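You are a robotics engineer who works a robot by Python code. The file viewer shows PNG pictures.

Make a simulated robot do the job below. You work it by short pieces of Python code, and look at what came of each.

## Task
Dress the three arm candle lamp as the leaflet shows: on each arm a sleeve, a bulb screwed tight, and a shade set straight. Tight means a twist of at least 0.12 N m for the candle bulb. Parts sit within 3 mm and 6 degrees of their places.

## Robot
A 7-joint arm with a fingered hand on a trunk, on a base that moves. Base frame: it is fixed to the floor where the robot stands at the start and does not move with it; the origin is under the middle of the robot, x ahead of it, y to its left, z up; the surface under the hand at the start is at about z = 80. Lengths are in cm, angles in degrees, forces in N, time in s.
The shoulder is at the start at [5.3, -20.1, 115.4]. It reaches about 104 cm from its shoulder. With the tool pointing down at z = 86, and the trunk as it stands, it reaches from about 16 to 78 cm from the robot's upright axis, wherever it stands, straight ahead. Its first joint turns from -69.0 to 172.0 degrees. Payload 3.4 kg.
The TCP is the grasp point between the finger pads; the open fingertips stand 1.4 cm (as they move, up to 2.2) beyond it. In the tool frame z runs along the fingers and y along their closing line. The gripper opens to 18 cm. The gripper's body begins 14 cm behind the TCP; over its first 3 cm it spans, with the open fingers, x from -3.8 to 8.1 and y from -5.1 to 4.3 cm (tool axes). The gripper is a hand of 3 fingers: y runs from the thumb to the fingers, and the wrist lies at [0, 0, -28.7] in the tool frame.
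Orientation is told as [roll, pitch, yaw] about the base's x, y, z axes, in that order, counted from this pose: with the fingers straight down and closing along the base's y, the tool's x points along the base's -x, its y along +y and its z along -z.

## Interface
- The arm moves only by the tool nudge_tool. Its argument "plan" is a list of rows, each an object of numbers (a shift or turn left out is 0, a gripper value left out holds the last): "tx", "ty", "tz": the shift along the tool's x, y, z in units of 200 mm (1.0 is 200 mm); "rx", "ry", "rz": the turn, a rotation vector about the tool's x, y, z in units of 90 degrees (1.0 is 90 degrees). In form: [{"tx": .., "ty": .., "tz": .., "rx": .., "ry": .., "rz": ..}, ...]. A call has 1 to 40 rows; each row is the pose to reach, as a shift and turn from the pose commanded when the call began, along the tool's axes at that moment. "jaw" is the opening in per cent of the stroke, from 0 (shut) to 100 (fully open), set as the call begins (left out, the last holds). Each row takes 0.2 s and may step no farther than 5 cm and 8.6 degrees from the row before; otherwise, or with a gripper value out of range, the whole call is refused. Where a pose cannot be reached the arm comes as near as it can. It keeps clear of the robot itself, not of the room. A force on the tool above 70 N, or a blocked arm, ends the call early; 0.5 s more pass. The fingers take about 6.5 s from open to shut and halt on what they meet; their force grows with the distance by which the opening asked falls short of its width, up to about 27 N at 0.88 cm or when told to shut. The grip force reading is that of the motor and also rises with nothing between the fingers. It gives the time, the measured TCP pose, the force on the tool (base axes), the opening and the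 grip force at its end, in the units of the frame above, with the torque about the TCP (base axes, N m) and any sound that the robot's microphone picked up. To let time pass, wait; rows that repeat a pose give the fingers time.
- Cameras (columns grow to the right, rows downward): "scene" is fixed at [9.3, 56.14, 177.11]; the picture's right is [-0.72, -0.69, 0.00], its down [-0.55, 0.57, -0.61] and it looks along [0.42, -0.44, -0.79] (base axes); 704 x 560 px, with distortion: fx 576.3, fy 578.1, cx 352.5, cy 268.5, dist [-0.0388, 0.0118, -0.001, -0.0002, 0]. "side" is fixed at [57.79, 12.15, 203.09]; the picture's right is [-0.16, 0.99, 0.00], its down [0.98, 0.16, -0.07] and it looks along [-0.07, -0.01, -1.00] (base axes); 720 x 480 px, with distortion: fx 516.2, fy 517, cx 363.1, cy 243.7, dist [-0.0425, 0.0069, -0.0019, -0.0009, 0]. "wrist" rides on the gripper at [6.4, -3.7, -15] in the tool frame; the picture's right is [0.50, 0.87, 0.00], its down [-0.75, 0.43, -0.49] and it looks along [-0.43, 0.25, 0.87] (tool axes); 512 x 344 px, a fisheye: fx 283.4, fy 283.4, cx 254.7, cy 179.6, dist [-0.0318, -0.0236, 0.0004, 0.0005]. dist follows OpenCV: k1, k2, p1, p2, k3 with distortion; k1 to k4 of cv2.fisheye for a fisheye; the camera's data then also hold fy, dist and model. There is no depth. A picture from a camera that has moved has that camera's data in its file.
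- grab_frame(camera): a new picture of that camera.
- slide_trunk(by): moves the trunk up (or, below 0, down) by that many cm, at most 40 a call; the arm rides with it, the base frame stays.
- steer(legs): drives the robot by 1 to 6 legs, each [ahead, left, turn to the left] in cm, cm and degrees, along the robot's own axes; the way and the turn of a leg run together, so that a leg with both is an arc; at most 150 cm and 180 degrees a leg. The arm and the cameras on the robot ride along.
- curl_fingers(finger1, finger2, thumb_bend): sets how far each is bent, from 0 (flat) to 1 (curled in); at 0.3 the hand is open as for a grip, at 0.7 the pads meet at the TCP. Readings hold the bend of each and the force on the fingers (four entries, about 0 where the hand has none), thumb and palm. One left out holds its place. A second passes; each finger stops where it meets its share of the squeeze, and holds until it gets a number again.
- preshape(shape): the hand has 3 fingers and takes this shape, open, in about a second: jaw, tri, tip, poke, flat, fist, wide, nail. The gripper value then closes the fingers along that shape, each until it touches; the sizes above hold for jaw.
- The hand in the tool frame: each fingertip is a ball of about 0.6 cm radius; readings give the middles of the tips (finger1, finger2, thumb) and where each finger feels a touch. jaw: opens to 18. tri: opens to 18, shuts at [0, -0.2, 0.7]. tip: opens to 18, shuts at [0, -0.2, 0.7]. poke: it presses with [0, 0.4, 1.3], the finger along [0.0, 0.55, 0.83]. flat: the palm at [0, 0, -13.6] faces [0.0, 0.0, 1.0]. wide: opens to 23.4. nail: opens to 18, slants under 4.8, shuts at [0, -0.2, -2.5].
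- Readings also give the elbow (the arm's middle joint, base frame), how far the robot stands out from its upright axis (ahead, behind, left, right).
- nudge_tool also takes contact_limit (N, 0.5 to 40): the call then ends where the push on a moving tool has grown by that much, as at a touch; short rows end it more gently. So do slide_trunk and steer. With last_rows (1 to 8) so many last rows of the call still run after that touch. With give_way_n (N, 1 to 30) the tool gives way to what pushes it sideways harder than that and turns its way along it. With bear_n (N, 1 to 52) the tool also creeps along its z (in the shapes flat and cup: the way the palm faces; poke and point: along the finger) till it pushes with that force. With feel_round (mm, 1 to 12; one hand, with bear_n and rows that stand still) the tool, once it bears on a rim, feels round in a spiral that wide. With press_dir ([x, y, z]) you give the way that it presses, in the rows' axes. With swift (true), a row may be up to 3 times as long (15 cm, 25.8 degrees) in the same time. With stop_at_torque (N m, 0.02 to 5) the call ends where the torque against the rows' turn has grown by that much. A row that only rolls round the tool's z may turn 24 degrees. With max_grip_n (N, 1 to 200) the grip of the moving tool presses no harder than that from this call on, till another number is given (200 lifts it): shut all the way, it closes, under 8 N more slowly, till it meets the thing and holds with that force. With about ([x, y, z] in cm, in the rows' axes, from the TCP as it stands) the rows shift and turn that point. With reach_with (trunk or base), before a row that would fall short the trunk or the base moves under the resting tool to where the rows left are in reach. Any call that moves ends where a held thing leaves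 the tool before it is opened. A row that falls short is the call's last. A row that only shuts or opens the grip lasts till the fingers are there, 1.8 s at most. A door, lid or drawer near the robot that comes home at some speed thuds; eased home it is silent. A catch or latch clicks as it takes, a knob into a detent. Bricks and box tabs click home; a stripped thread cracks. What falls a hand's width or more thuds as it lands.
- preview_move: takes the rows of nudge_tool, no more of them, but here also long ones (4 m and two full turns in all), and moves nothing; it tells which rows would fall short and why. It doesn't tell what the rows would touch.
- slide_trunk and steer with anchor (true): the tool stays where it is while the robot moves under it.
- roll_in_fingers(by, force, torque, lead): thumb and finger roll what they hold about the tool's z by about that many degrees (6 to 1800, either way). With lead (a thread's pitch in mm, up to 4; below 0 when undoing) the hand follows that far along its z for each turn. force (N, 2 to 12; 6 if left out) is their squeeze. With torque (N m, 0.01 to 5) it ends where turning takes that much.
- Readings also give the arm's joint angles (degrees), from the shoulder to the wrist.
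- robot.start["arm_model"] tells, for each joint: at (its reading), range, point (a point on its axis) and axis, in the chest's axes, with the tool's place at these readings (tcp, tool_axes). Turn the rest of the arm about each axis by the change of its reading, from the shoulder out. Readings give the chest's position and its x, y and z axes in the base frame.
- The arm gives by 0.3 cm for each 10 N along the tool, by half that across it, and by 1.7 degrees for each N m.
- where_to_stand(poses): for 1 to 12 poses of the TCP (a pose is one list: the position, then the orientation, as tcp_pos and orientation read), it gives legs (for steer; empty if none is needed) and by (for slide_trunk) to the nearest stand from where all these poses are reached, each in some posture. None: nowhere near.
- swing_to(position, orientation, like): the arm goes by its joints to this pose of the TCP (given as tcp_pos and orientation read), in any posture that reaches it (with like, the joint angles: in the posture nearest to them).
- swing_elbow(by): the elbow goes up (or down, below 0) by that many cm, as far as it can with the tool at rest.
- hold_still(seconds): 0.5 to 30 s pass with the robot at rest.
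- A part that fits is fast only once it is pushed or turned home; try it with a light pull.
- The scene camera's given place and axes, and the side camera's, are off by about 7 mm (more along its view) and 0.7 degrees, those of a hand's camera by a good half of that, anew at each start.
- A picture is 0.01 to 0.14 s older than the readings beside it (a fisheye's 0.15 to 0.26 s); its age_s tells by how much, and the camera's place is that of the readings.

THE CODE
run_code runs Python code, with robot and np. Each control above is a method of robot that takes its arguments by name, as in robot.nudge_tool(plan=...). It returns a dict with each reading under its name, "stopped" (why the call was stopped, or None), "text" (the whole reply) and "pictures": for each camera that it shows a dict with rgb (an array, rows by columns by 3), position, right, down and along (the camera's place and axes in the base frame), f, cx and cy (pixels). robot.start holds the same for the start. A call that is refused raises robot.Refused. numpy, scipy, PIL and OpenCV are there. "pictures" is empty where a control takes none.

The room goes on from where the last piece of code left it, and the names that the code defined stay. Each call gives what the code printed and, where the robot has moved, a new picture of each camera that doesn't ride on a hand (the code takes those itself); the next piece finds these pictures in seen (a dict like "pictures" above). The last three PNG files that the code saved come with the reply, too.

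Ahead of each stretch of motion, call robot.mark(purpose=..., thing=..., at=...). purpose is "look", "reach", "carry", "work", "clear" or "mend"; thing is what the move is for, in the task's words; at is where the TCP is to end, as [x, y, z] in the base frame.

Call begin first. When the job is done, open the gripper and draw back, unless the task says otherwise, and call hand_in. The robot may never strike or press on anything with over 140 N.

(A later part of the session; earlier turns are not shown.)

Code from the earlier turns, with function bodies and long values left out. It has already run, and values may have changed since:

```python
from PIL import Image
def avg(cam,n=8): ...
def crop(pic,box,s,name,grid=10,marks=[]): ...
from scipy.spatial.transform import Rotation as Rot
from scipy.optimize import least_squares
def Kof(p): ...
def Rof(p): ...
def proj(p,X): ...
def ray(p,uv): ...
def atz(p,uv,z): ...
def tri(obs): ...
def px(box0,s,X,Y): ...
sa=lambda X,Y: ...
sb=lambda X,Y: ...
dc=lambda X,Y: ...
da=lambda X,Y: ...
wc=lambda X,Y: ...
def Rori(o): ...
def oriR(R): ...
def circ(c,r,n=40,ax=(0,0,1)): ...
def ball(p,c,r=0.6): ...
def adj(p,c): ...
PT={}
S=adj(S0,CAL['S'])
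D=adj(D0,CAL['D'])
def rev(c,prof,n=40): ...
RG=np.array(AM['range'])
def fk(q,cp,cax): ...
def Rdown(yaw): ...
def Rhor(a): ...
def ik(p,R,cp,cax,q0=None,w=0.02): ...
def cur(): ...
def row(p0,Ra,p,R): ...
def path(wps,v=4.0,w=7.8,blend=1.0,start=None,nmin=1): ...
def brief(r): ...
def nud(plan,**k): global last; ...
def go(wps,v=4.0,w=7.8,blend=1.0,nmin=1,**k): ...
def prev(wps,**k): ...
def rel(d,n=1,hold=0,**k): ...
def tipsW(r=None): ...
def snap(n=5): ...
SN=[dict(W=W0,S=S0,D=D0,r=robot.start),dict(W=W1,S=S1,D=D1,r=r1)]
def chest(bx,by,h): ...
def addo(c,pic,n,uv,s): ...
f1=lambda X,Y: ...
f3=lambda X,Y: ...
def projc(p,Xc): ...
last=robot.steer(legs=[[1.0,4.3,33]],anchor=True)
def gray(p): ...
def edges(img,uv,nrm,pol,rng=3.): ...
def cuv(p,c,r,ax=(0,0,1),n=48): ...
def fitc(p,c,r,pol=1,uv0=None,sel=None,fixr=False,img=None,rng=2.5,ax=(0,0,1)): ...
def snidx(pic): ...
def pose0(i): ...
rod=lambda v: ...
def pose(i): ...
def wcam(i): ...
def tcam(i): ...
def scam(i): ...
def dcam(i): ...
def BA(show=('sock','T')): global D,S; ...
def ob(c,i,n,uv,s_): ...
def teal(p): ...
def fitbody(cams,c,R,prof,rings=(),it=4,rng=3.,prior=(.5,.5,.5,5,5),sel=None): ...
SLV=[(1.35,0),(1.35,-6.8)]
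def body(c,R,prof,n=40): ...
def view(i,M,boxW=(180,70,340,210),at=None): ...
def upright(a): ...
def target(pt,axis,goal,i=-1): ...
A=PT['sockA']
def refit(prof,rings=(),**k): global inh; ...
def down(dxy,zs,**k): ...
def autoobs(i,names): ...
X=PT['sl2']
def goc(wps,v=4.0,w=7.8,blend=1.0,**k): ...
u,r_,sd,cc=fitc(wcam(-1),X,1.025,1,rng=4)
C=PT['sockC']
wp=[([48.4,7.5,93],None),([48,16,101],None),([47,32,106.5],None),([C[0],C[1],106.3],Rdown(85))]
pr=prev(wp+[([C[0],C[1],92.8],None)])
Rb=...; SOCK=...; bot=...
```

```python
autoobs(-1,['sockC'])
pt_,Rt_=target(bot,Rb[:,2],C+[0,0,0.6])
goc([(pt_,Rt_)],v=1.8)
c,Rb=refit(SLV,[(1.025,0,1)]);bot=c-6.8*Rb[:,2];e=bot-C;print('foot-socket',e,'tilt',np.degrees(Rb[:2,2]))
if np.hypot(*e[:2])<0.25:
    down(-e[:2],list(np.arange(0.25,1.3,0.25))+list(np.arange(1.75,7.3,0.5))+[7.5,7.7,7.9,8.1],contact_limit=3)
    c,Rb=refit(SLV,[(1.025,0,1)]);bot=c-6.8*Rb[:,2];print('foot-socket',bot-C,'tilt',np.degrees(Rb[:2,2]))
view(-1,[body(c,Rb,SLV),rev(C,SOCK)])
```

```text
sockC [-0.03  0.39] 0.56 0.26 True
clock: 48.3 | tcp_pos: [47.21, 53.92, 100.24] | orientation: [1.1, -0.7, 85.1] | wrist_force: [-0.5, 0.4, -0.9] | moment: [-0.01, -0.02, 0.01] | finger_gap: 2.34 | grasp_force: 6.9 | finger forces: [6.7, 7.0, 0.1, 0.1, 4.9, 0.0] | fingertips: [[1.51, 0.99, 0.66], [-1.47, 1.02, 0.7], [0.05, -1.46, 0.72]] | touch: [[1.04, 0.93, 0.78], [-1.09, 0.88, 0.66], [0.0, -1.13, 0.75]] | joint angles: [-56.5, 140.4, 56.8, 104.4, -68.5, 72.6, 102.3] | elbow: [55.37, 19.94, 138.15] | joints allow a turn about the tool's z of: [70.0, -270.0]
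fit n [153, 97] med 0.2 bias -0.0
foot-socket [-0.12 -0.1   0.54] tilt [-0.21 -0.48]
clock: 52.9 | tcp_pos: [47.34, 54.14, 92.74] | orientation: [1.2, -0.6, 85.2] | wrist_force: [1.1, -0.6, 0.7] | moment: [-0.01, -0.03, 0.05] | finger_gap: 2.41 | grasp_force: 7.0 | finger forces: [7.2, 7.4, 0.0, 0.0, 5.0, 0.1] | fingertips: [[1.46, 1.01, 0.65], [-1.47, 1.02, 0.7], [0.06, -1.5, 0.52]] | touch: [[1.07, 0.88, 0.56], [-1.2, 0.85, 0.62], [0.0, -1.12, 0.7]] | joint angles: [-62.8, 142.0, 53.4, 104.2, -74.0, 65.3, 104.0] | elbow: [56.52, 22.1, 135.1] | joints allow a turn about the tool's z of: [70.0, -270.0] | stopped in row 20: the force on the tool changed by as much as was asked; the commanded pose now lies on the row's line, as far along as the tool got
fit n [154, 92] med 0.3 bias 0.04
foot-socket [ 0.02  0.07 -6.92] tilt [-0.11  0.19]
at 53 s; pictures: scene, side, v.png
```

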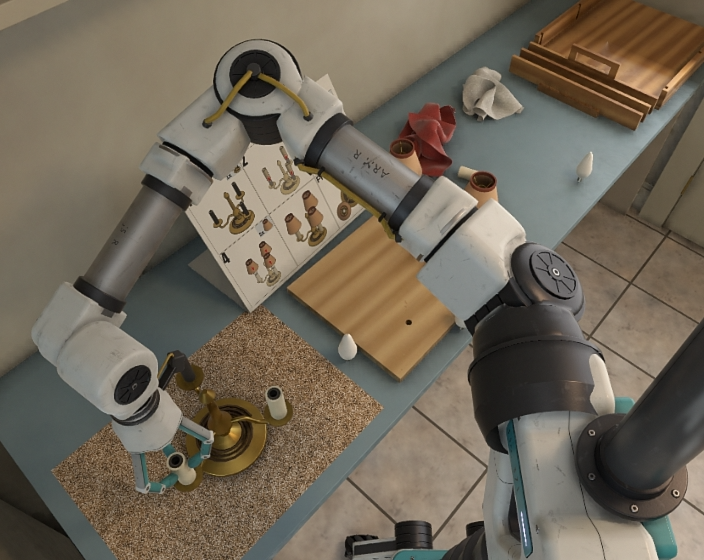

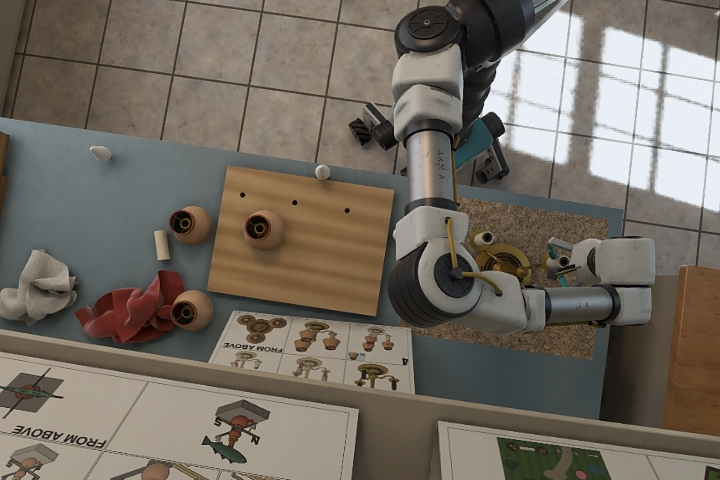

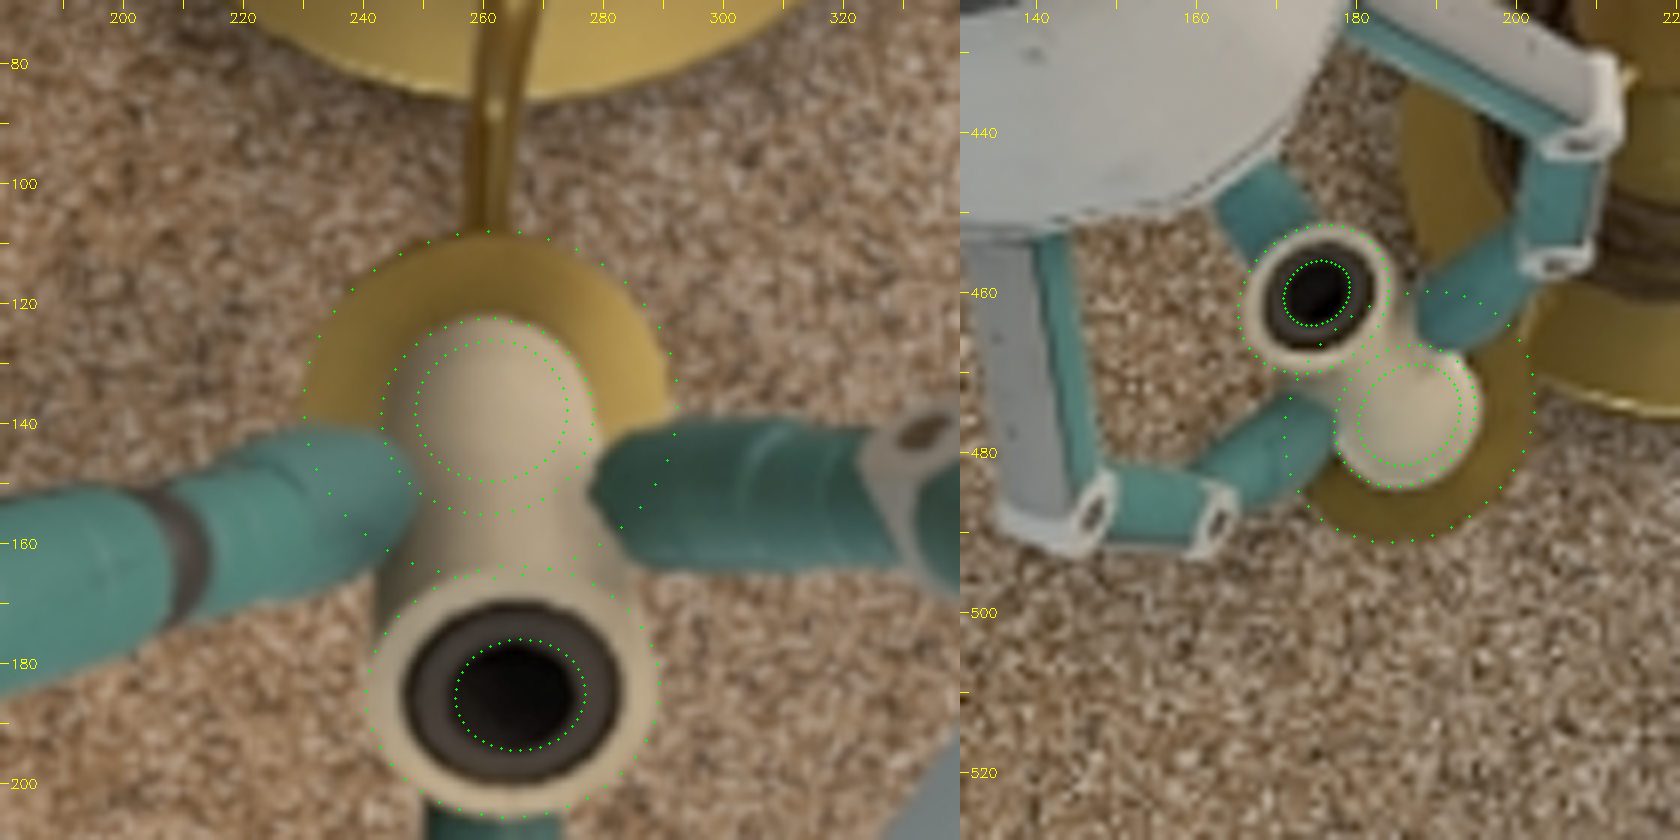

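```python
autoobs(-1,['sockC'])
tc=tcam(2); d1=np.array([np.cos(np.radians(30)),np.sin(np.radians(30)),0]); n1=np.array([d1[1],-d1[0],0])
def onplane(uv,off):
    d=ray(tc,uv);X=tc['position']+d*((off-tc['position']@n1)/(d@n1));return round(X@d1,2),round(X[2],2)
print('gap5.4 PIP',onplane(f3(1262,503),.85),'DIP',onplane(f3(1067,397),.75))
print('gap2.3 PIP',onplane(f3(1192,519),.85),'DIP',onplane(f3(991,425),.75))
print('gap0 PIP',onplane(f3(1136,538),.85),'DIP',onplane(f3(942,450),.75))
print('gap18 PIP',onplane(f3(1349,491),.85),'DIP',onplane(f3(1256,325),.75))
ZT=80.05
a=np.array([0.956,0.293,0]);Rl=np.c_[[0,0,1],np.cross(a,[0,0,1]),a]
cl=(atz(D,da(103,403),ZT+1.35)+atz(D,da(119,549),ZT+1.35))/2
SLM=[(1.35,3.4),(1.35,-3.4)]
cl,Rl=fitbody([dcam(-1)],cl,Rl,SLM,prior=(.5,.5,.01,5,.01));print(cl,Rl[:,2],np.degrees(np.arctan2(Rl[1,2],Rl[0,2])),PT['sh2'])
print('cloth',tri([(S,sb(661,210)),(D,da(92,603))]),atz(D,da(190,612),ZT))
crop(SN[-1]['D'],(110,195,230,320),7,'a.png',marks=[proj(D,body(cl,Rl,SLM)),proj(D,rev(PT['sh2'],[(2.75,0),(4.7,-7.95)]))])
```

```text
sockC [-1.46  0.61] 0.59 0.15 True
gap5.4 PIP (np.float64(6.59), np.float64(-7.58)) DIP (np.float64(5.66), np.float64(-2.59))
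gap2.3 PIP (np.float64(5.77), np.float64(-7.21)) DIP (np.float64(4.31), np.float64(-2.25))
gap0 PIP (np.float64(5.05), np.float64(-7.03)) DIP (np.float64(3.37), np.float64(-2.27))
gap18 PIP (np.float64(7.55), np.float64(-8.19)) DIP (np.float64(9.14), np.float64(-3.35))
fit n [55] med 0.14 bias 0.14
[ 57.38 -35.47  81.4 ] [ 0.95  0.31 -0.  ] 18.35084626850718 [ 51.67 -29.54  88.  ]
cloth (array([ 63.39, -34.79,  82.36]), [array([ 0.2, -0. ]), array([0.1, 0.2])]) [ 63.11 -31.02  80.05]
at 53 s; pictures: a.png
```

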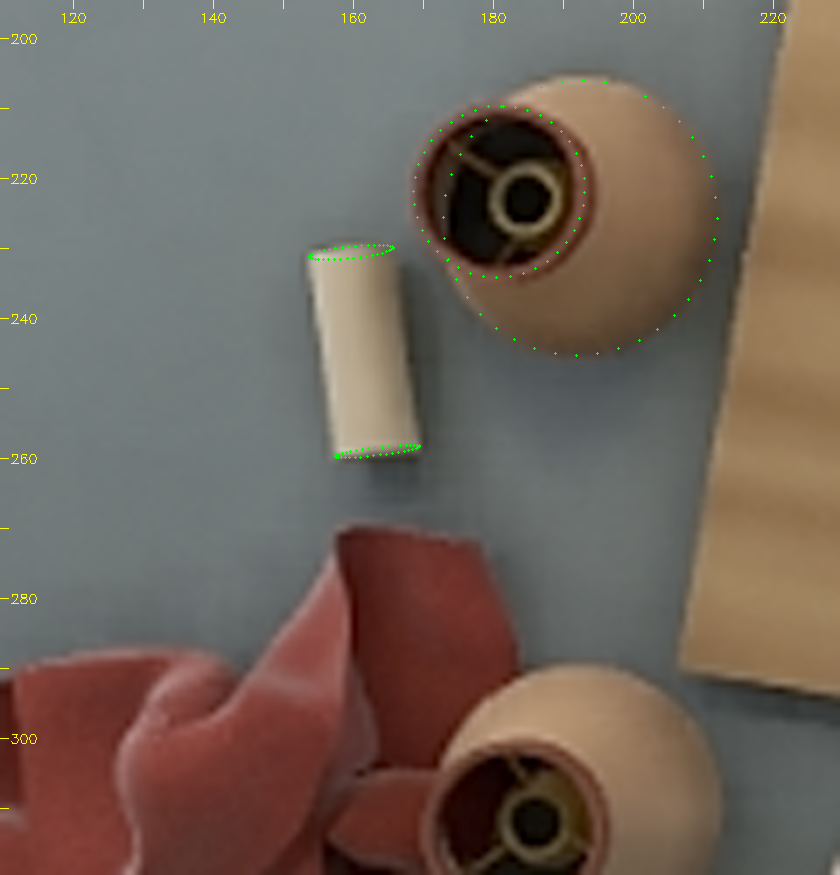

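```python
a=Rl[:,2];yl=np.degrees(np.arctan2(a[1],a[0]))+180;Rg=Rdown(yl)
G3=cl-Rg@np.array([-0.6,-0.88,0.7]);print(G3)
wp=[([47.3,54.1,99],None),([48,48,103],Rdown(92)),([58,5,101],Rdown(150)),([G3[0],G3[1],95],Rg),([G3[0],G3[1],90.5],Rg)]
pr=prev(wp+[(G3,Rg)])
B=PT['sockB']
for aa in (70,85,100):
    print(aa);prev(wp+[(G3,Rg),([G3[0],G3[1],97],Rg),([60,0,103],Rdown(240)),([B[0],B[1]-3,103],Rhor(aa)),([B[0],B[1]-.7,91.6],Rhor(aa))],v=9,w=16)
cp,cax=np.array(last['chest position']),last['chest axes']
for q0 in ([-55,55,60,60,-100,90,-130],[-20,110,-20,60,-60,60,-130],[90,126,-115,55,-73,69,-139]):
    q,e=ik(G3+[0,0,10],Rg,cp,cax,q0);print(q.round(),e,fk(q,cp,cax)[2][3])
```

```text
[ 58.23 -36.12  82.1 ]
31 every row is in reach
fingertips at the last pose, as now bent (base frame): [[59.6, -36.8, 81.3], [56.8, -37.7, 81.2], [57.4, -34.9, 81.3]]
70
28 would fall short: row 28 (row 28: joint 7 at its end (1 is at the shoulder); short by 1.3 cm and 0.0 degrees; another posture of the arm reaches the last pose; with reach_with the robot looks for a place from which the rows are in reach)
fingertips at the last pose, as now bent (base frame): [[61.6, 42.7, 93.1], [61.7, 42.8, 90.1], [59.3, 43.6, 91.6]]
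85
28 would fall short: row 26 (row 26: joint 4 at its end (1 is at the shoulder); short by 4.9 cm and 295.0 degrees; another posture of the arm reaches the last pose; with reach_with the robot looks for a place from which the rows are in reach)
fingertips at the last pose, as now bent (base frame): [[61.5, 43.0, 93.1], [61.6, 43.1, 90.1], [59.1, 43.3, 91.6]]
100
28 would fall short: row 24, 25 (row 24: joint 1, 7 at its end (1 is at the shoulder); short by 0.3 cm and 17.0 degrees; another posture of the arm reaches the last pose; with reach_with the robot looks for a place from which the rows are in reach)
fingertips at the last pose, as now bent (base frame): [[61.4, 43.3, 93.1], [61.4, 43.4, 90.1], [58.9, 42.9, 91.6]]
[ -59.   51.   99.   56. -123.  104. -144.] 0.004575686149531086 [ 27.58 -19.02 113.81]
[  77.  127. -103.   55.  -67.   75. -142.] 0.002307050782639181 [ 27.26 -20.07 128.58]
[  77.  127. -103.   55.  -67.   75. -142.] 0.0023071719825061617 [ 27.26 -20.06 128.58]
at 53 s; pictures: scene, side
```

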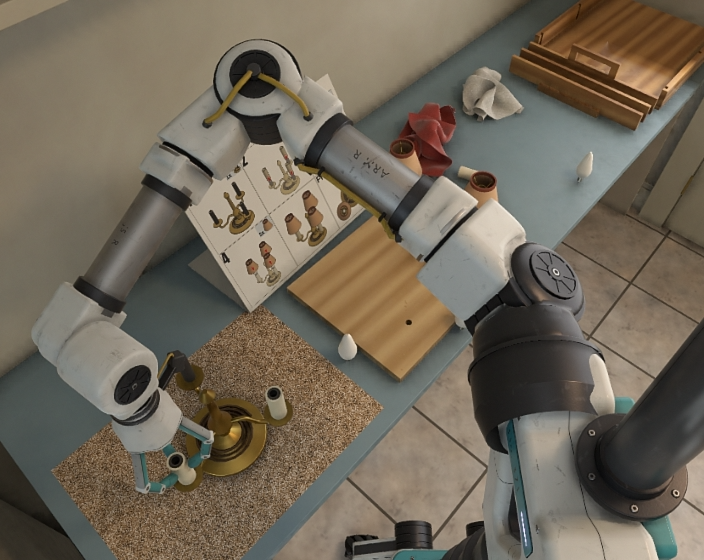

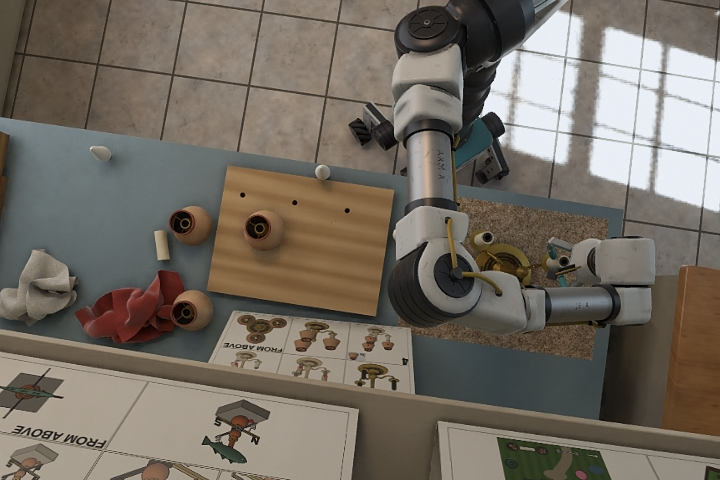

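```python
def simswing(q1,q2,n=10):
    for t in np.linspace(0,1,n+1):
        q=q1+(q2-q1)*t;p,R,J=fk(q,cp,cax);print(p.round(),R[:,2].round(1),'wr',J[5].round(),'el',J[3].round())
for q0,q0b in (([-55,55,60,60,-100,90,-130],[-44,88,-7,117,-125,-42,-91]),([90,126,-115,55,-73,69,-139],[60,88,-110,117,-125,-42,-91])):
    q1,e=ik(np.r_[G3[:2],98],Rg,cp,cax,q0);print(q1.round(),e)
    q2,e=ik(np.array([B[0]+.7,B[1]-4,101]),Rhor(85),cp,cax,q0b);print(q2.round(),e)
    q3,e=ik(np.array([B[0]+.7,B[1]-.7,91.6]),Rhor(85),cp,cax,q2);print(q3.round(),e,fk(q3,cp,cax)[2][3:].round())
    simswing(q1,q2)
```

```text
[ -63.   54.  107.   56. -125.  110. -144.] 0.006240614187515508
[ -14.  105.  -31.  106. -124.  -56.  -67.] 0.0012173058580526037
[  39.   85.  -80.   98. -137.  -48.  -65.] 0.002438260020943796 [[ 49.  -7. 119.]
 [ 56.  -2. 111.]
 [ 59.  14.  92.]
 [ 59.  20.  92.]]
[ 58. -36.  98.] [ 0. -0. -1.] wr [ 58. -36. 127.] el [ 28. -19. 116.]
[ 71. -33.  96.] [ 0.2 -0.2 -1. ] wr [ 66. -28. 123.] el [ 32. -18. 115.]
[ 83. -26.  95.] [ 0.4 -0.3 -0.9] wr [ 71. -18. 120.] el [ 36. -17. 115.]
[ 92. -15.  96.] [ 0.6 -0.2 -0.8] wr [ 75.  -9. 117.] el [ 39. -15. 116.]
[98. -1. 97.] [ 0.8 -0.  -0.6] wr [ 76.  -0. 114.] el [ 42. -13. 117.]
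[99. 13. 98.] [ 0.9  0.2 -0.5] wr [ 75.   7. 112.] el [ 45. -12. 118.]
[95. 26. 98.] [ 0.8  0.5 -0.4] wr [ 72.  12. 109.] el [ 47. -10. 120.]
[88. 35. 98.] [ 0.7  0.7 -0.3] wr [ 69.  15. 106.] el [ 48.  -9. 122.]
[79. 40. 98.] [ 0.5  0.9 -0.2] wr [ 66.  15. 104.] el [ 49.  -8. 125.]
[70. 42. 99.] [ 0.3  1.  -0.1] wr [ 62.  14. 102.] el [ 49.  -7. 128.]
[ 61.  39. 101.] [0.1 1.  0. ] wr [ 59.  11. 101.] el [ 49.  -7. 131.]
[  70.  129.  -95.   55.  -65.   80. -142.] 0.0022845734828780316
[ -14.  105.  -31.  106. -124.  -56.  -67.] 0.0012172882972520866
[  39.   85.  -80.   98. -137.  -48.  -65.] 0.002438259829842269 [[ 49.  -7. 119.]
 [ 56.  -2. 111.]
 [ 59.  14.  92.]
 [ 59.  20.  92.]]
[ 58. -36.  98.] [-0. -0. -1.] wr [ 58. -36. 127.] el [ 27. -20. 132.]
[ 66. -37. 100.] [ 0.1 -0.2 -1. ] wr [ 63. -30. 128.] el [ 30. -18. 134.]
[ 75. -35. 102.] [ 0.3 -0.4 -0.9] wr [ 66. -24. 127.] el [ 32. -17. 136.]
[ 84. -29. 103.] [ 0.5 -0.4 -0.8] wr [ 69. -18. 126.] el [ 35. -15. 137.]
[ 90. -20. 103.] [ 0.7 -0.3 -0.7] wr [ 70. -12. 123.] el [ 38. -14. 138.]
[ 94.  -8. 102.] [ 0.8 -0.1 -0.6] wr [ 71.  -7. 119.] el [ 40. -12. 138.]
[ 94.   4. 100.] [ 0.8  0.2 -0.5] wr [ 70.  -2. 115.] el [ 43. -11. 137.]
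[90. 17. 99.] [ 0.7  0.5 -0.4] wr [ 68.   2. 111.] el [ 45.  -9. 136.]
[82. 27. 98.] [ 0.6  0.7 -0.3] wr [ 66.   6. 108.] el [ 47.  -8. 134.]
[72. 35. 98.] [ 0.3  0.9 -0.2] wr [ 62.   9. 104.] el [ 48.  -7. 133.]
[ 61.  39. 101.] [0.1 1.  0. ] wr [ 59.  11. 101.] el [ 49.  -7. 131.]
at 53 s; pictures: none, as the robot has not moved
```

```python
robot.mark(purpose='clear',thing='sleeve',at=[47.3,54.1,99])
nud([{}],jaw=28)
robot.mark(purpose='reach',thing='sleeve',at=[float(v) for v in G3])
go(wp,v=3.8)
snap()
SHD=[(2.75,0),(2.8,-0.6),(4.7,-7.95)]
view(-1,[body(cl,Rl,SLM),rev(PT['sh2'],SHD)],boxW=(100,20,380,230))
```

```text
clock: 54.2 | tcp_pos: [47.35, 54.14, 92.7] | orientation: [1.2, -0.7, 85.0] | wrist_force: [0.2, -1.0, -1.2] | mean force: [0.18, 0.19, 0.42] | moment: [0.02, -0.03, 0.01] | finger_gap: 4.93 | grasp_force: 0.0 | finger forces: [0.0, 0.0, 0.0, 0.1, 0.1, 0.0] | fingertips: [[2.73, 1.59, 0.7], [-2.67, 1.65, 0.74], [0.07, -3.11, 0.65]] | joint angles: [-62.8, 142.0, 53.3, 104.2, -74.0, 65.2, 104.1] | elbow: [56.52, 22.1, 135.1] | joints allow a turn about the tool's z of: [70.0, -270.0]
clock: 61.4 | tcp_pos: [58.22, -36.35, 90.47] | orientation: [-0.1, 0.0, -162.0] | wrist_force: [0.6, 0.6, 0.0] | moment: [-0.02, 0.05, -0.01] | finger_gap: 4.93 | grasp_force: 0.1 | finger forces: [0.1, 0.0, 0.0, 0.1, 0.0, 0.1] | fingertips: [[2.73, 1.59, 0.7], [-2.67, 1.65, 0.74], [0.07, -3.11, 0.65]] | joint angles: [-58.4, 50.1, 97.3, 57.5, -122.8, 103.5, -142.9] | elbow: [26.69, -18.67, 112.88] | joints allow a turn about the tool's z of: [320.0, -30.0]
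at 61 s; pictures: scene, side, v.png
```

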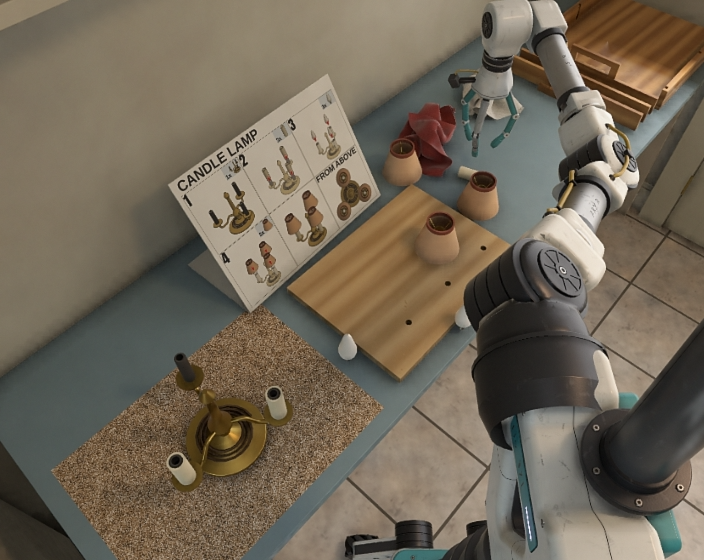

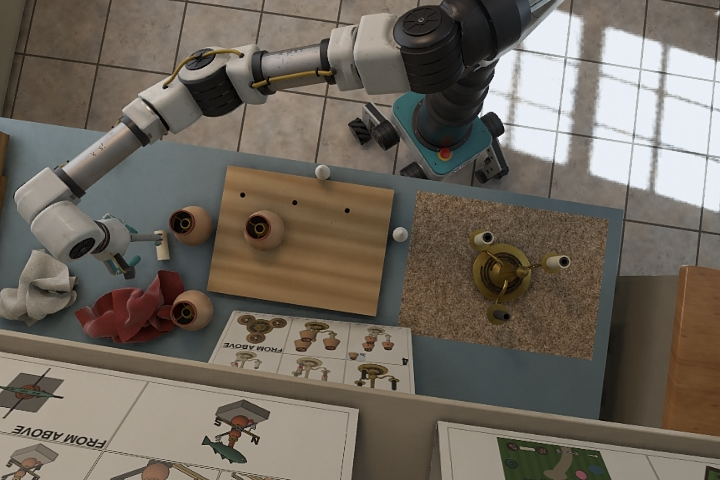

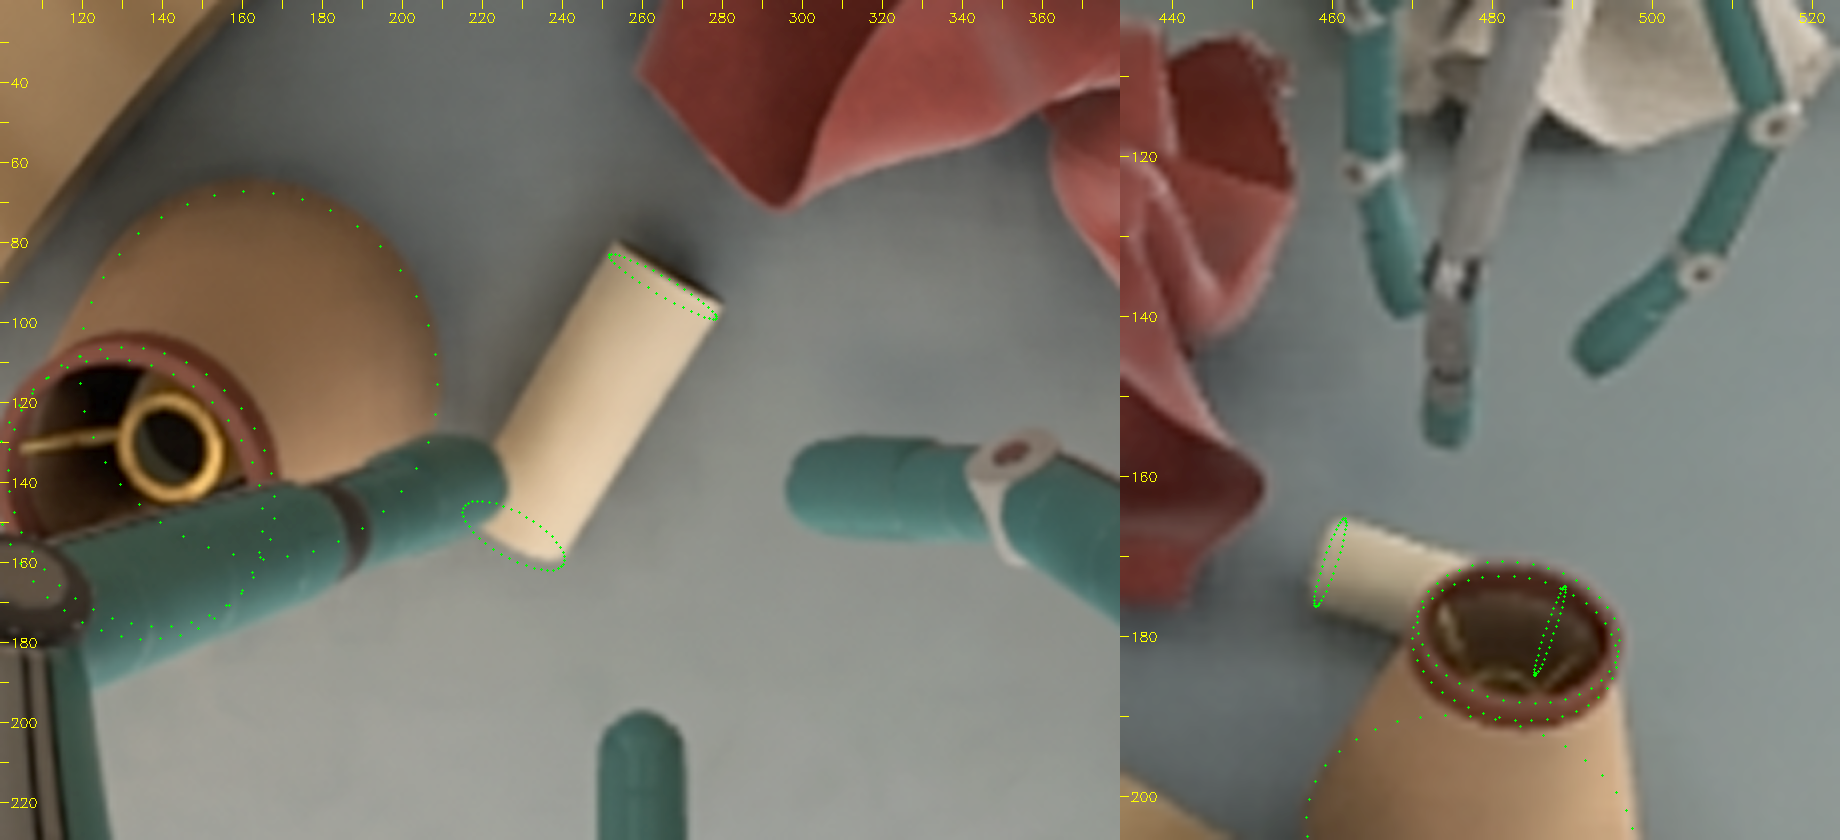

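```python
iL=len(SN)-1
cw,Rw=fitbody([wcam(-1)],cl,Rl,SLM,prior=(.5,.5,.01,5,.01),rng=5);print(cw,cw-cl,np.degrees(np.arctan2(Rw[1,2],Rw[0,2])))
Rg=Rdown(np.degrees(np.arctan2(Rw[1,2],Rw[0,2]))+180)
G3=cw-Rg@np.array([-0.55,-0.86,0.7]);print(G3)
goc([(G3+[0,0,5],Rg),(G3,Rg)],v=1.2,contact_limit=3)
snap()
cw2,Rw2=fitbody([wcam(-1)],cw,Rw,SLM,prior=(.5,.5,.3,5,.01),rng=5);p,R=pose(-1);print(R.T@(cw2-p),R.T@Rw2[:,2])
view(-1,[body(cw2,Rw2,SLM)],boxW=(120,60,380,270))
```

```text
fit n [124] med 0.1 bias -0.0
[ 57.57 -35.35  81.4 ] [ 0.19  0.12 -0.  ] 17.80615766325948
[ 58.35 -36.    82.1 ]
clock: 65.3 | tcp_pos: [58.47, -35.85, 82.19] | orientation: [-0.1, 0.0, -162.0] | wrist_force: [0.2, 0.0, 0.8] | moment: [-0.03, 0.01, 0.02] | finger_gap: 4.93 | grasp_force: 0.0 | finger forces: [0.0, 0.0, 0.0, 0.1, 0.0, 0.0] | fingertips: [[2.73, 1.59, 0.7], [-2.67, 1.65, 0.74], [0.07, -3.11, 0.65]] | joint angles: [-51.3, 48.0, 87.7, 54.7, -124.4, 95.7, -143.8] | elbow: [26.7, -17.69, 109.88] | joints allow a turn about the tool's z of: [330.0, -30.0]
fit n [183] med 0.1 bias 0.0
[-0.59 -0.7   0.89] [ 1.  0. -0.]
at 65 s; pictures: scene, side, v.png
```

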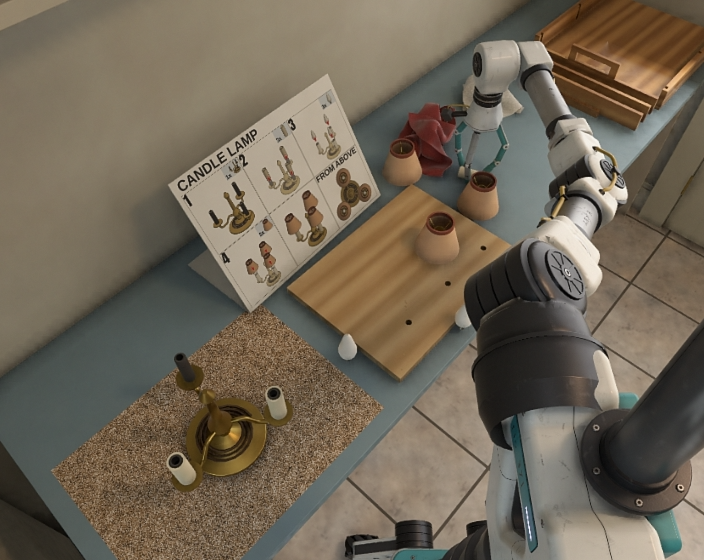

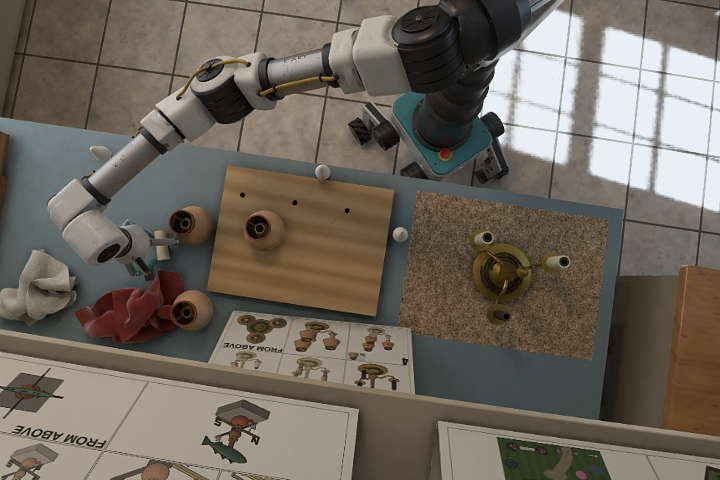

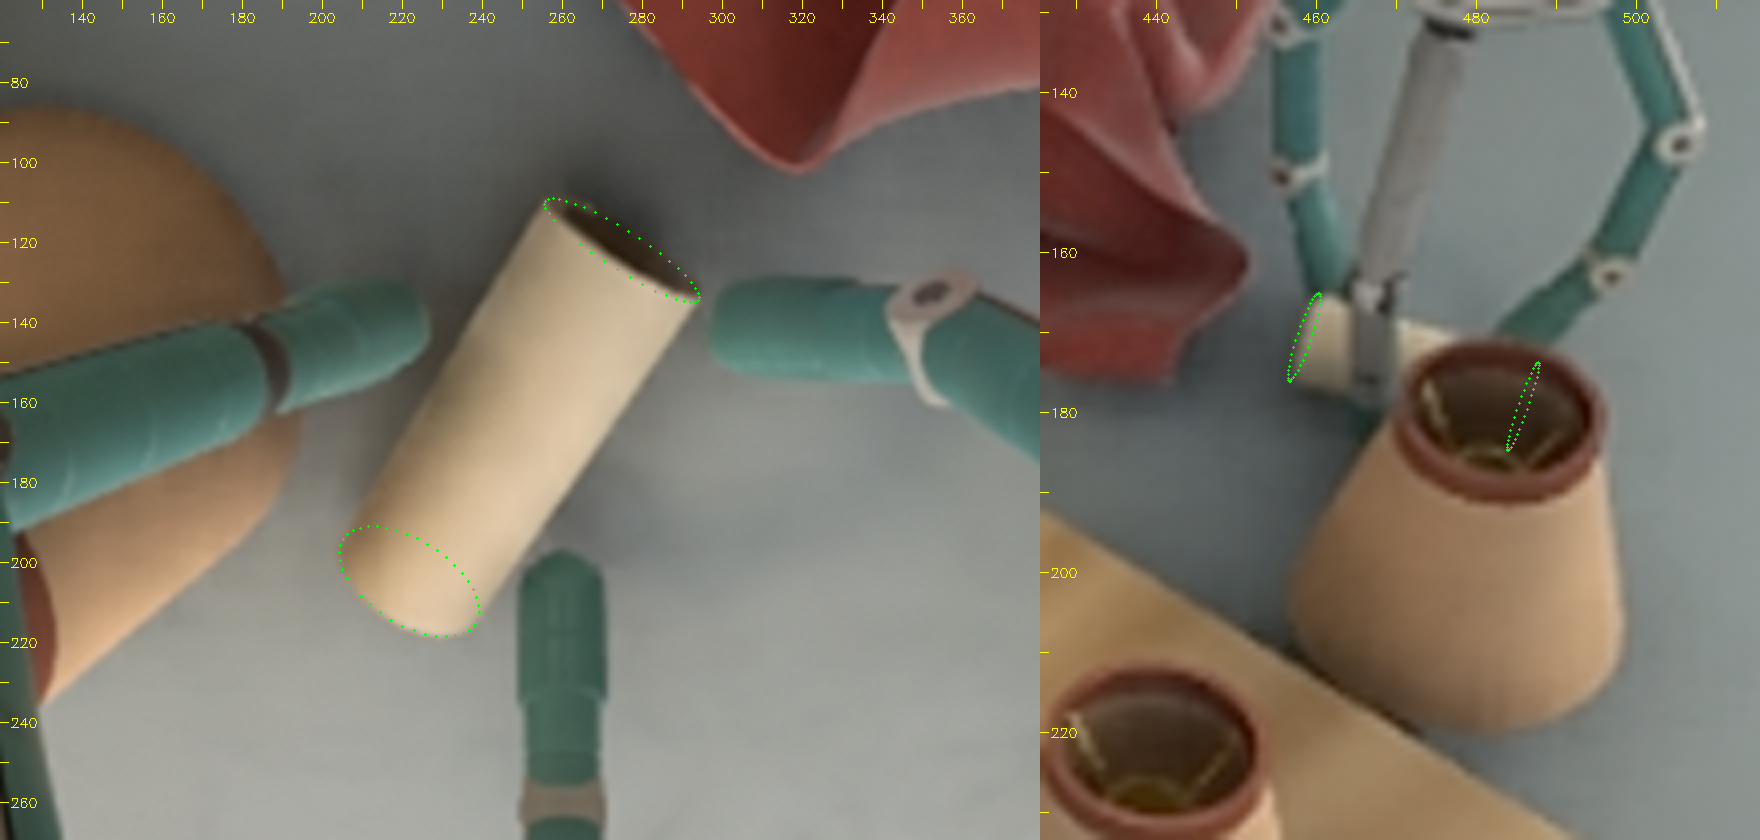

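```python
rel([-0.05,-0.02,-0.33],jaw=0,max_grip_n=7)
snap()
cw2,Rw2=fitbody([wcam(-1)],cw2,Rw2,SLM,prior=(.5,.5,.3,5,2),rng=5);p,R=pose(-1);print(R.T@(cw2-p),R.T@Rw2[:,2])
view(-1,[body(cw2,Rw2,SLM)],boxW=(120,60,380,270))
```

```text
clock: 66.0 | tcp_pos: [58.38, -35.91, 81.82] | orientation: [-0.1, 0.0, -162.0] | wrist_force: [0.4, 0.2, 0.7] | moment: [0.02, 0.0, 0.03] | finger_gap: 3.44 | grasp_force: 0.0 | finger forces: [0.6, 0.6, 0.0, 0.0, 1.1, 0.1] | fingertips: [[2.09, 1.36, 0.7], [-2.13, 1.26, 0.82], [-0.03, -2.45, 0.78]] | touch: [[2.12, 0.75, 0.54], [-2.11, 0.68, 0.51], [-0.07, -1.9, 0.61]] | joint angles: [-51.1, 47.8, 87.4, 54.5, -124.4, 95.3, -144.0] | elbow: [26.7, -17.7, 109.76] | joints allow a turn about the tool's z of: [330.0, -30.0]
fit n [165] med 0.11 bias -0.02
[-0.6  -0.74  0.44] [ 1.   -0.   -0.02]
at 66 s; pictures: scene, side, v.png
```

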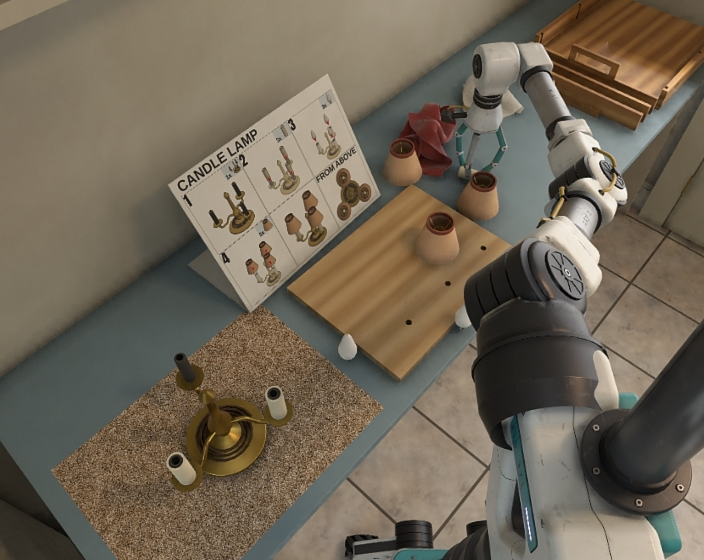

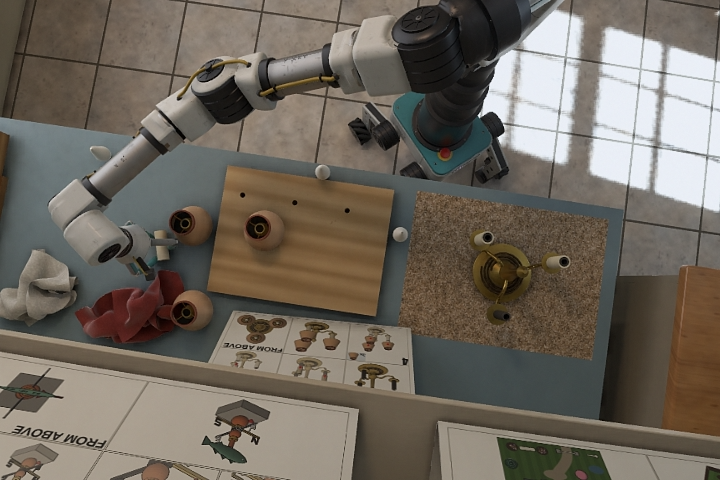

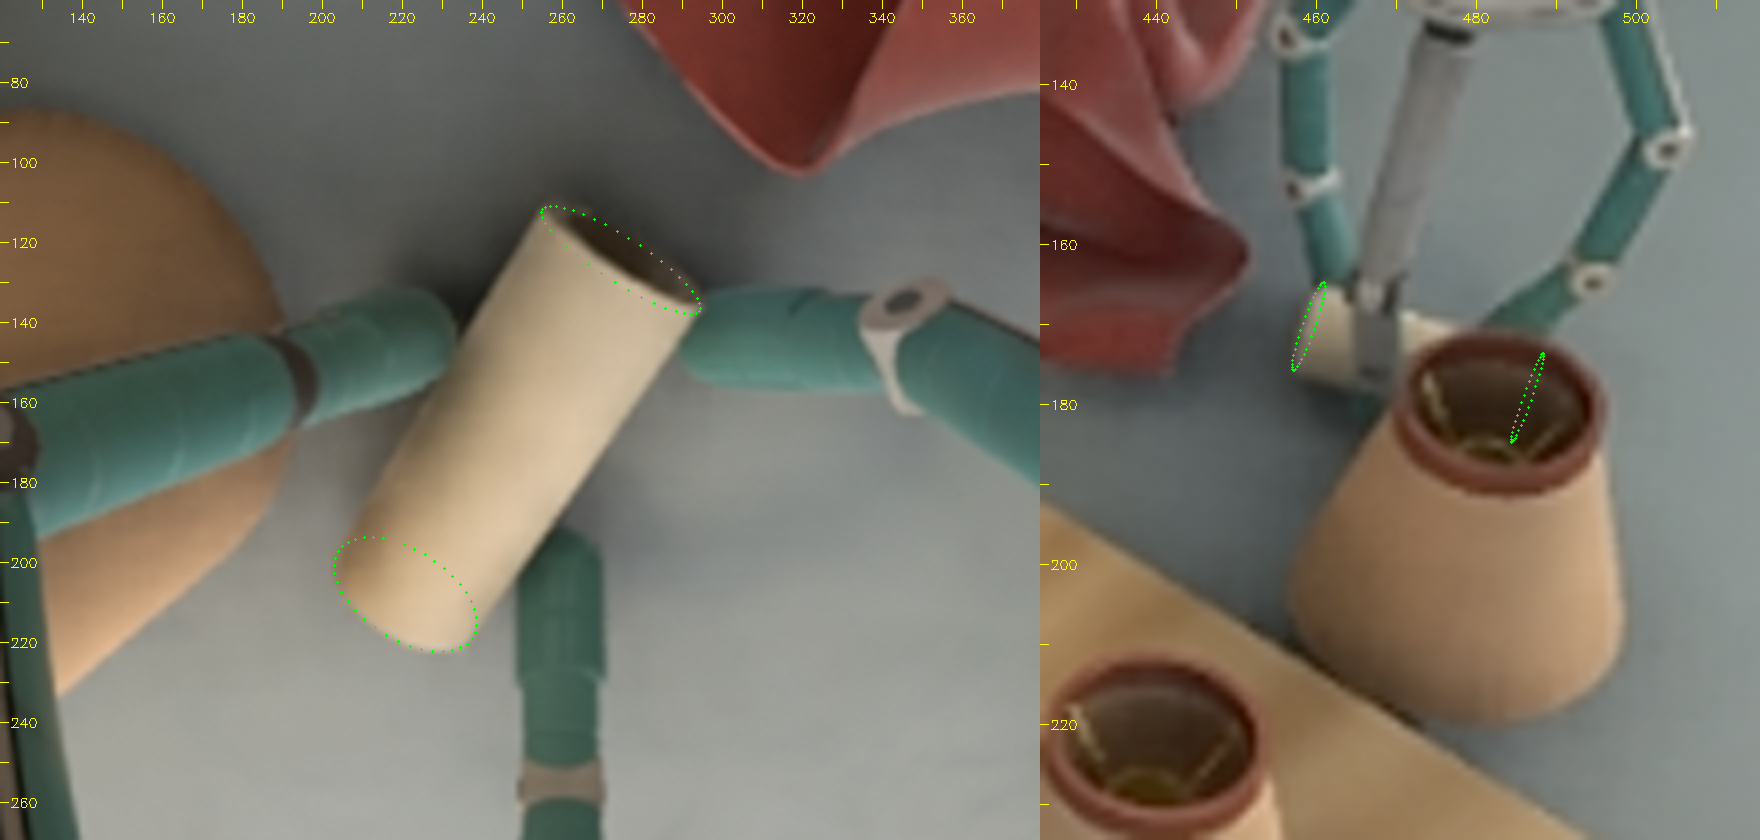

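```python
nud([{}],jaw=0)
snap()
cw2,Rw2=fitbody([wcam(-1)],cw2,Rw2,SLM,prior=(.5,.5,.3,5,2),rng=5);p,R=pose(-1);print(R.T@(cw2-p),R.T@Rw2[:,2]);inh=(R.T@(cw2-p),R.T@Rw2)
def track(wps,q=None,v=2):
    q=np.array(last['joint angles'] if q is None else q,float);cp,cax=np.array(last['chest position']),last['chest axes'];out=[]
    for p,R in path(wps,v=v,w=4)[1]:
        def f(x):
            a,b,_=fk(x,cp,cax);return np.r_[a-p,30*Rot.from_matrix(b@R.T).as_rotvec(),0.02*(x-q)]
        q=least_squares(f,np.clip(q,RG[:,0]+.01,RG[:,1]-.01),bounds=(RG[:,0],RG[:,1]),max_nfev=15).x;out.append(q)
    return np.array(out)
def Rpitch(a,deg):
    R=Rdown(a+180);return R@rod([0,deg,0])
print(Rpitch(85,90)-Rhor(85))
wp=[([58.4,-35.9,93],None),([58,-28,99],Rdown(203)),([57,0,102],Rpitch(60,10)),([57.5,24,101],Rpitch(82,35))]
prev(wp);Q=track(wp);print(Q[::5].round(),Q[-1].round())
q2,e=ik(np.array([B[0]+.7,B[1]-1,102]),Rhor(85),cp,cax,[-44,88,-7,117,-125,-42,-91]);print(q2.round())
simswing(Q[-1],q2)
```

```text
clock: 66.8 | tcp_pos: [58.38, -35.91, 81.81] | orientation: [-0.1, 0.0, -162.0] | wrist_force: [0.0, 0.0, 0.1] | mean force: [-0.07, 0.14, 0.23] | moment: [0.01, 0.01, -0.01] | finger_gap: 2.85 | grasp_force: 0.0 | finger forces: [0.6, 0.9, 0.1, 0.1, 1.5, 0.1] | fingertips: [[1.25, 0.66, 0.67], [-1.16, 0.73, 0.79], [0.0, -2.82, 0.76]] | touch: [[1.2, 0.18, 0.59], [-1.3, 0.26, 0.66], [0.04, -2.36, 0.43]] | joint angles: [-51.1, 47.8, 87.4, 54.5, -124.4, 95.3, -144.0] | elbow: [26.96, -17.38, 109.47] | joints allow a turn about the tool's z of: [330.0, -30.0]
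fit n [154] med 0.12 bias -0.01
[-0.57 -0.99  0.21] [ 1.   -0.02 -0.07]
[[ 0.  0.  0.]
 [ 0. -0.  0.]
 [ 0.  0. -0.]]
21 every row is in reach
fingertips at the last pose, as now bent (base frame): [[58.2, 25.3, 101.0], [58.1, 23.4, 99.6], [54.6, 24.8, 100.3]]
[[ -51.   49.   87.   53. -125.   95. -144.]
 [ -59.   51.   98.   57. -123.  104. -142.]
 [ -61.   50.  102.   73. -118.  114. -135.]
 [ -62.   47.   99.   89. -108.  115. -131.]
 [ -59.   47.   95.  102. -100.  115. -128.]
 [ -55.   51.   90.  112.  -94.  113. -125.]
 [ -50.   52.   81.  117.  -88.  104. -123.]
 [ -44.   55.   70.  120.  -84.   91. -125.]] [ -42.   56.   64.  120.  -83.   86. -126.]
[ -17.  104.  -24.  107. -123.  -51.  -67.]
[ 58.  24. 101.] [ 0.1  0.6 -0.8] wr [ 55.   8. 125.] el [ 34. -16. 109.]
[ 62.  30. 100.] [ 0.2  0.6 -0.8] wr [ 57.  12. 122.] el [ 37. -15. 110.]
[ 65.  35. 100.] [ 0.3  0.7 -0.7] wr [ 58.  16. 120.] el [ 39. -14. 112.]
[ 68.  39. 100.] [ 0.3  0.7 -0.6] wr [ 58.  19. 117.] el [ 42. -13. 113.]
[69. 43. 99.] [ 0.4  0.8 -0.5] wr [ 58.  21. 115.] el [ 44. -12. 115.]
[ 70.  45. 100.] [ 0.4  0.8 -0.4] wr [ 58.  22. 112.] el [ 45. -11. 117.]
[ 70.  47. 100.] [ 0.4  0.9 -0.3] wr [ 58.  22. 109.] el [ 47. -10. 120.]
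[ 69.  48. 100.] [ 0.4  0.9 -0.2] wr [ 58.  22. 107.] el [ 48.  -9. 122.]
[ 67.  47. 101.] [ 0.3  0.9 -0.1] wr [ 58.  20. 104.] el [ 49.  -8. 125.]
[ 64.  45. 101.] [ 0.2  1.  -0.1] wr [ 58.  17. 103.] el [ 49.  -7. 127.]
[ 61.  42. 102.] [0.1 1.  0. ] wr [ 59.  14. 102.] el [ 49.  -6. 130.]
at 67 s; pictures: scene, side
```

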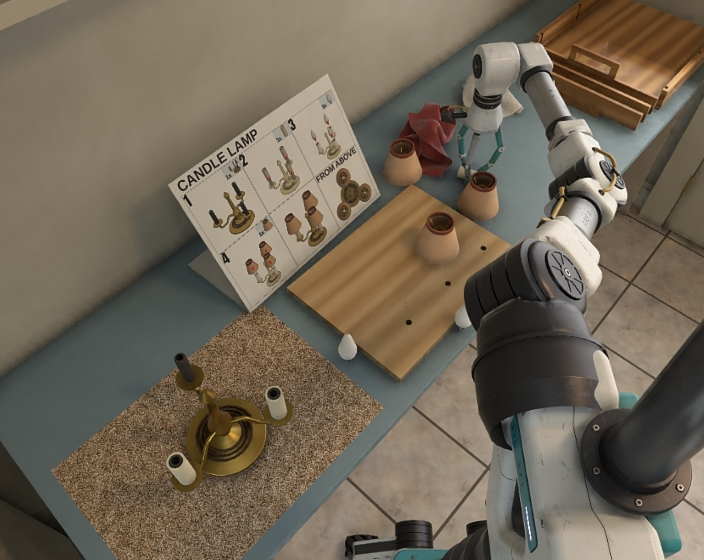

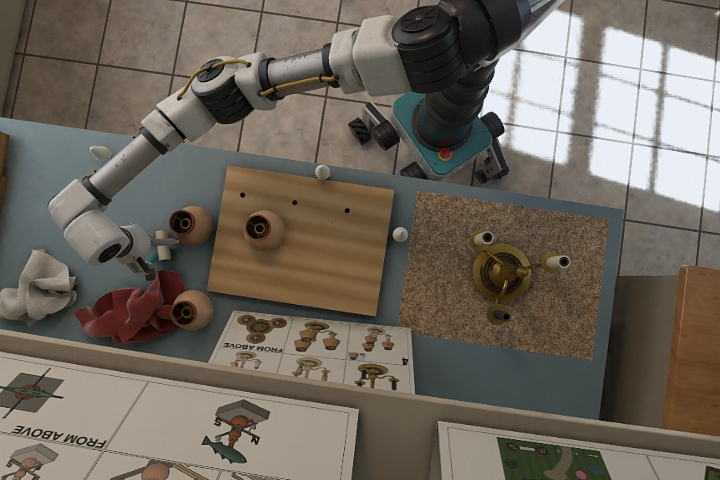

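```python
a=crop(SN[-1]['W'],(170,90,340,240),5,None)
last=robot.hold_still(seconds=0.5);print(last['text'])
snap();b=crop(SN[-1]['W'],(170,90,340,240),5,None)
Image.fromarray(np.hstack([a,b])).save('v.png')
```

```text
clock: 67.3
tcp_pos: [58.38, -35.91, 81.82]
orientation: [-0.1, 0.0, -162.0]
wrist_force: [0.2, 0.2, -0.6]
mean force: [-0.09, 0.12, 0.42]
moment: [0.0, 0.02, -0.04]
finger_gap: 2.57
grasp_force: 3.3
shape: jaw
bend: [0.66, 0.69, 0.6]
finger forces: [0.0, 1.9, 0.0, 0.0, 1.6, 0.0]
fingertips: [[1.3, 0.8, 0.74], [-0.6, 0.5, 0.8], [0.07, -3.02, 0.77]]
touch: [-, [-0.78, 0.14, 0.57], [0.03, -2.53, 0.54]]
joint angles: [-51.1, 47.8, 87.4, 54.5, -124.4, 95.3, -144.0]
elbow: [26.54, -17.85, 109.85]
trunk travel left (down, up): [-34.3, 20.0]
robot x, y, heading: [3.44, 30.13, 42.8]
stands out: [28.2, 29.3, 26.8, 91.6]
chest position: [5.01, 30.25, 123.59]
chest axes: [[0.732, 0.6801, -0.0397], [-0.6804, 0.7328, 0.0072], [0.034, 0.0217, 0.9992]]
at 67 s; pictures: scene, side, v.png
```

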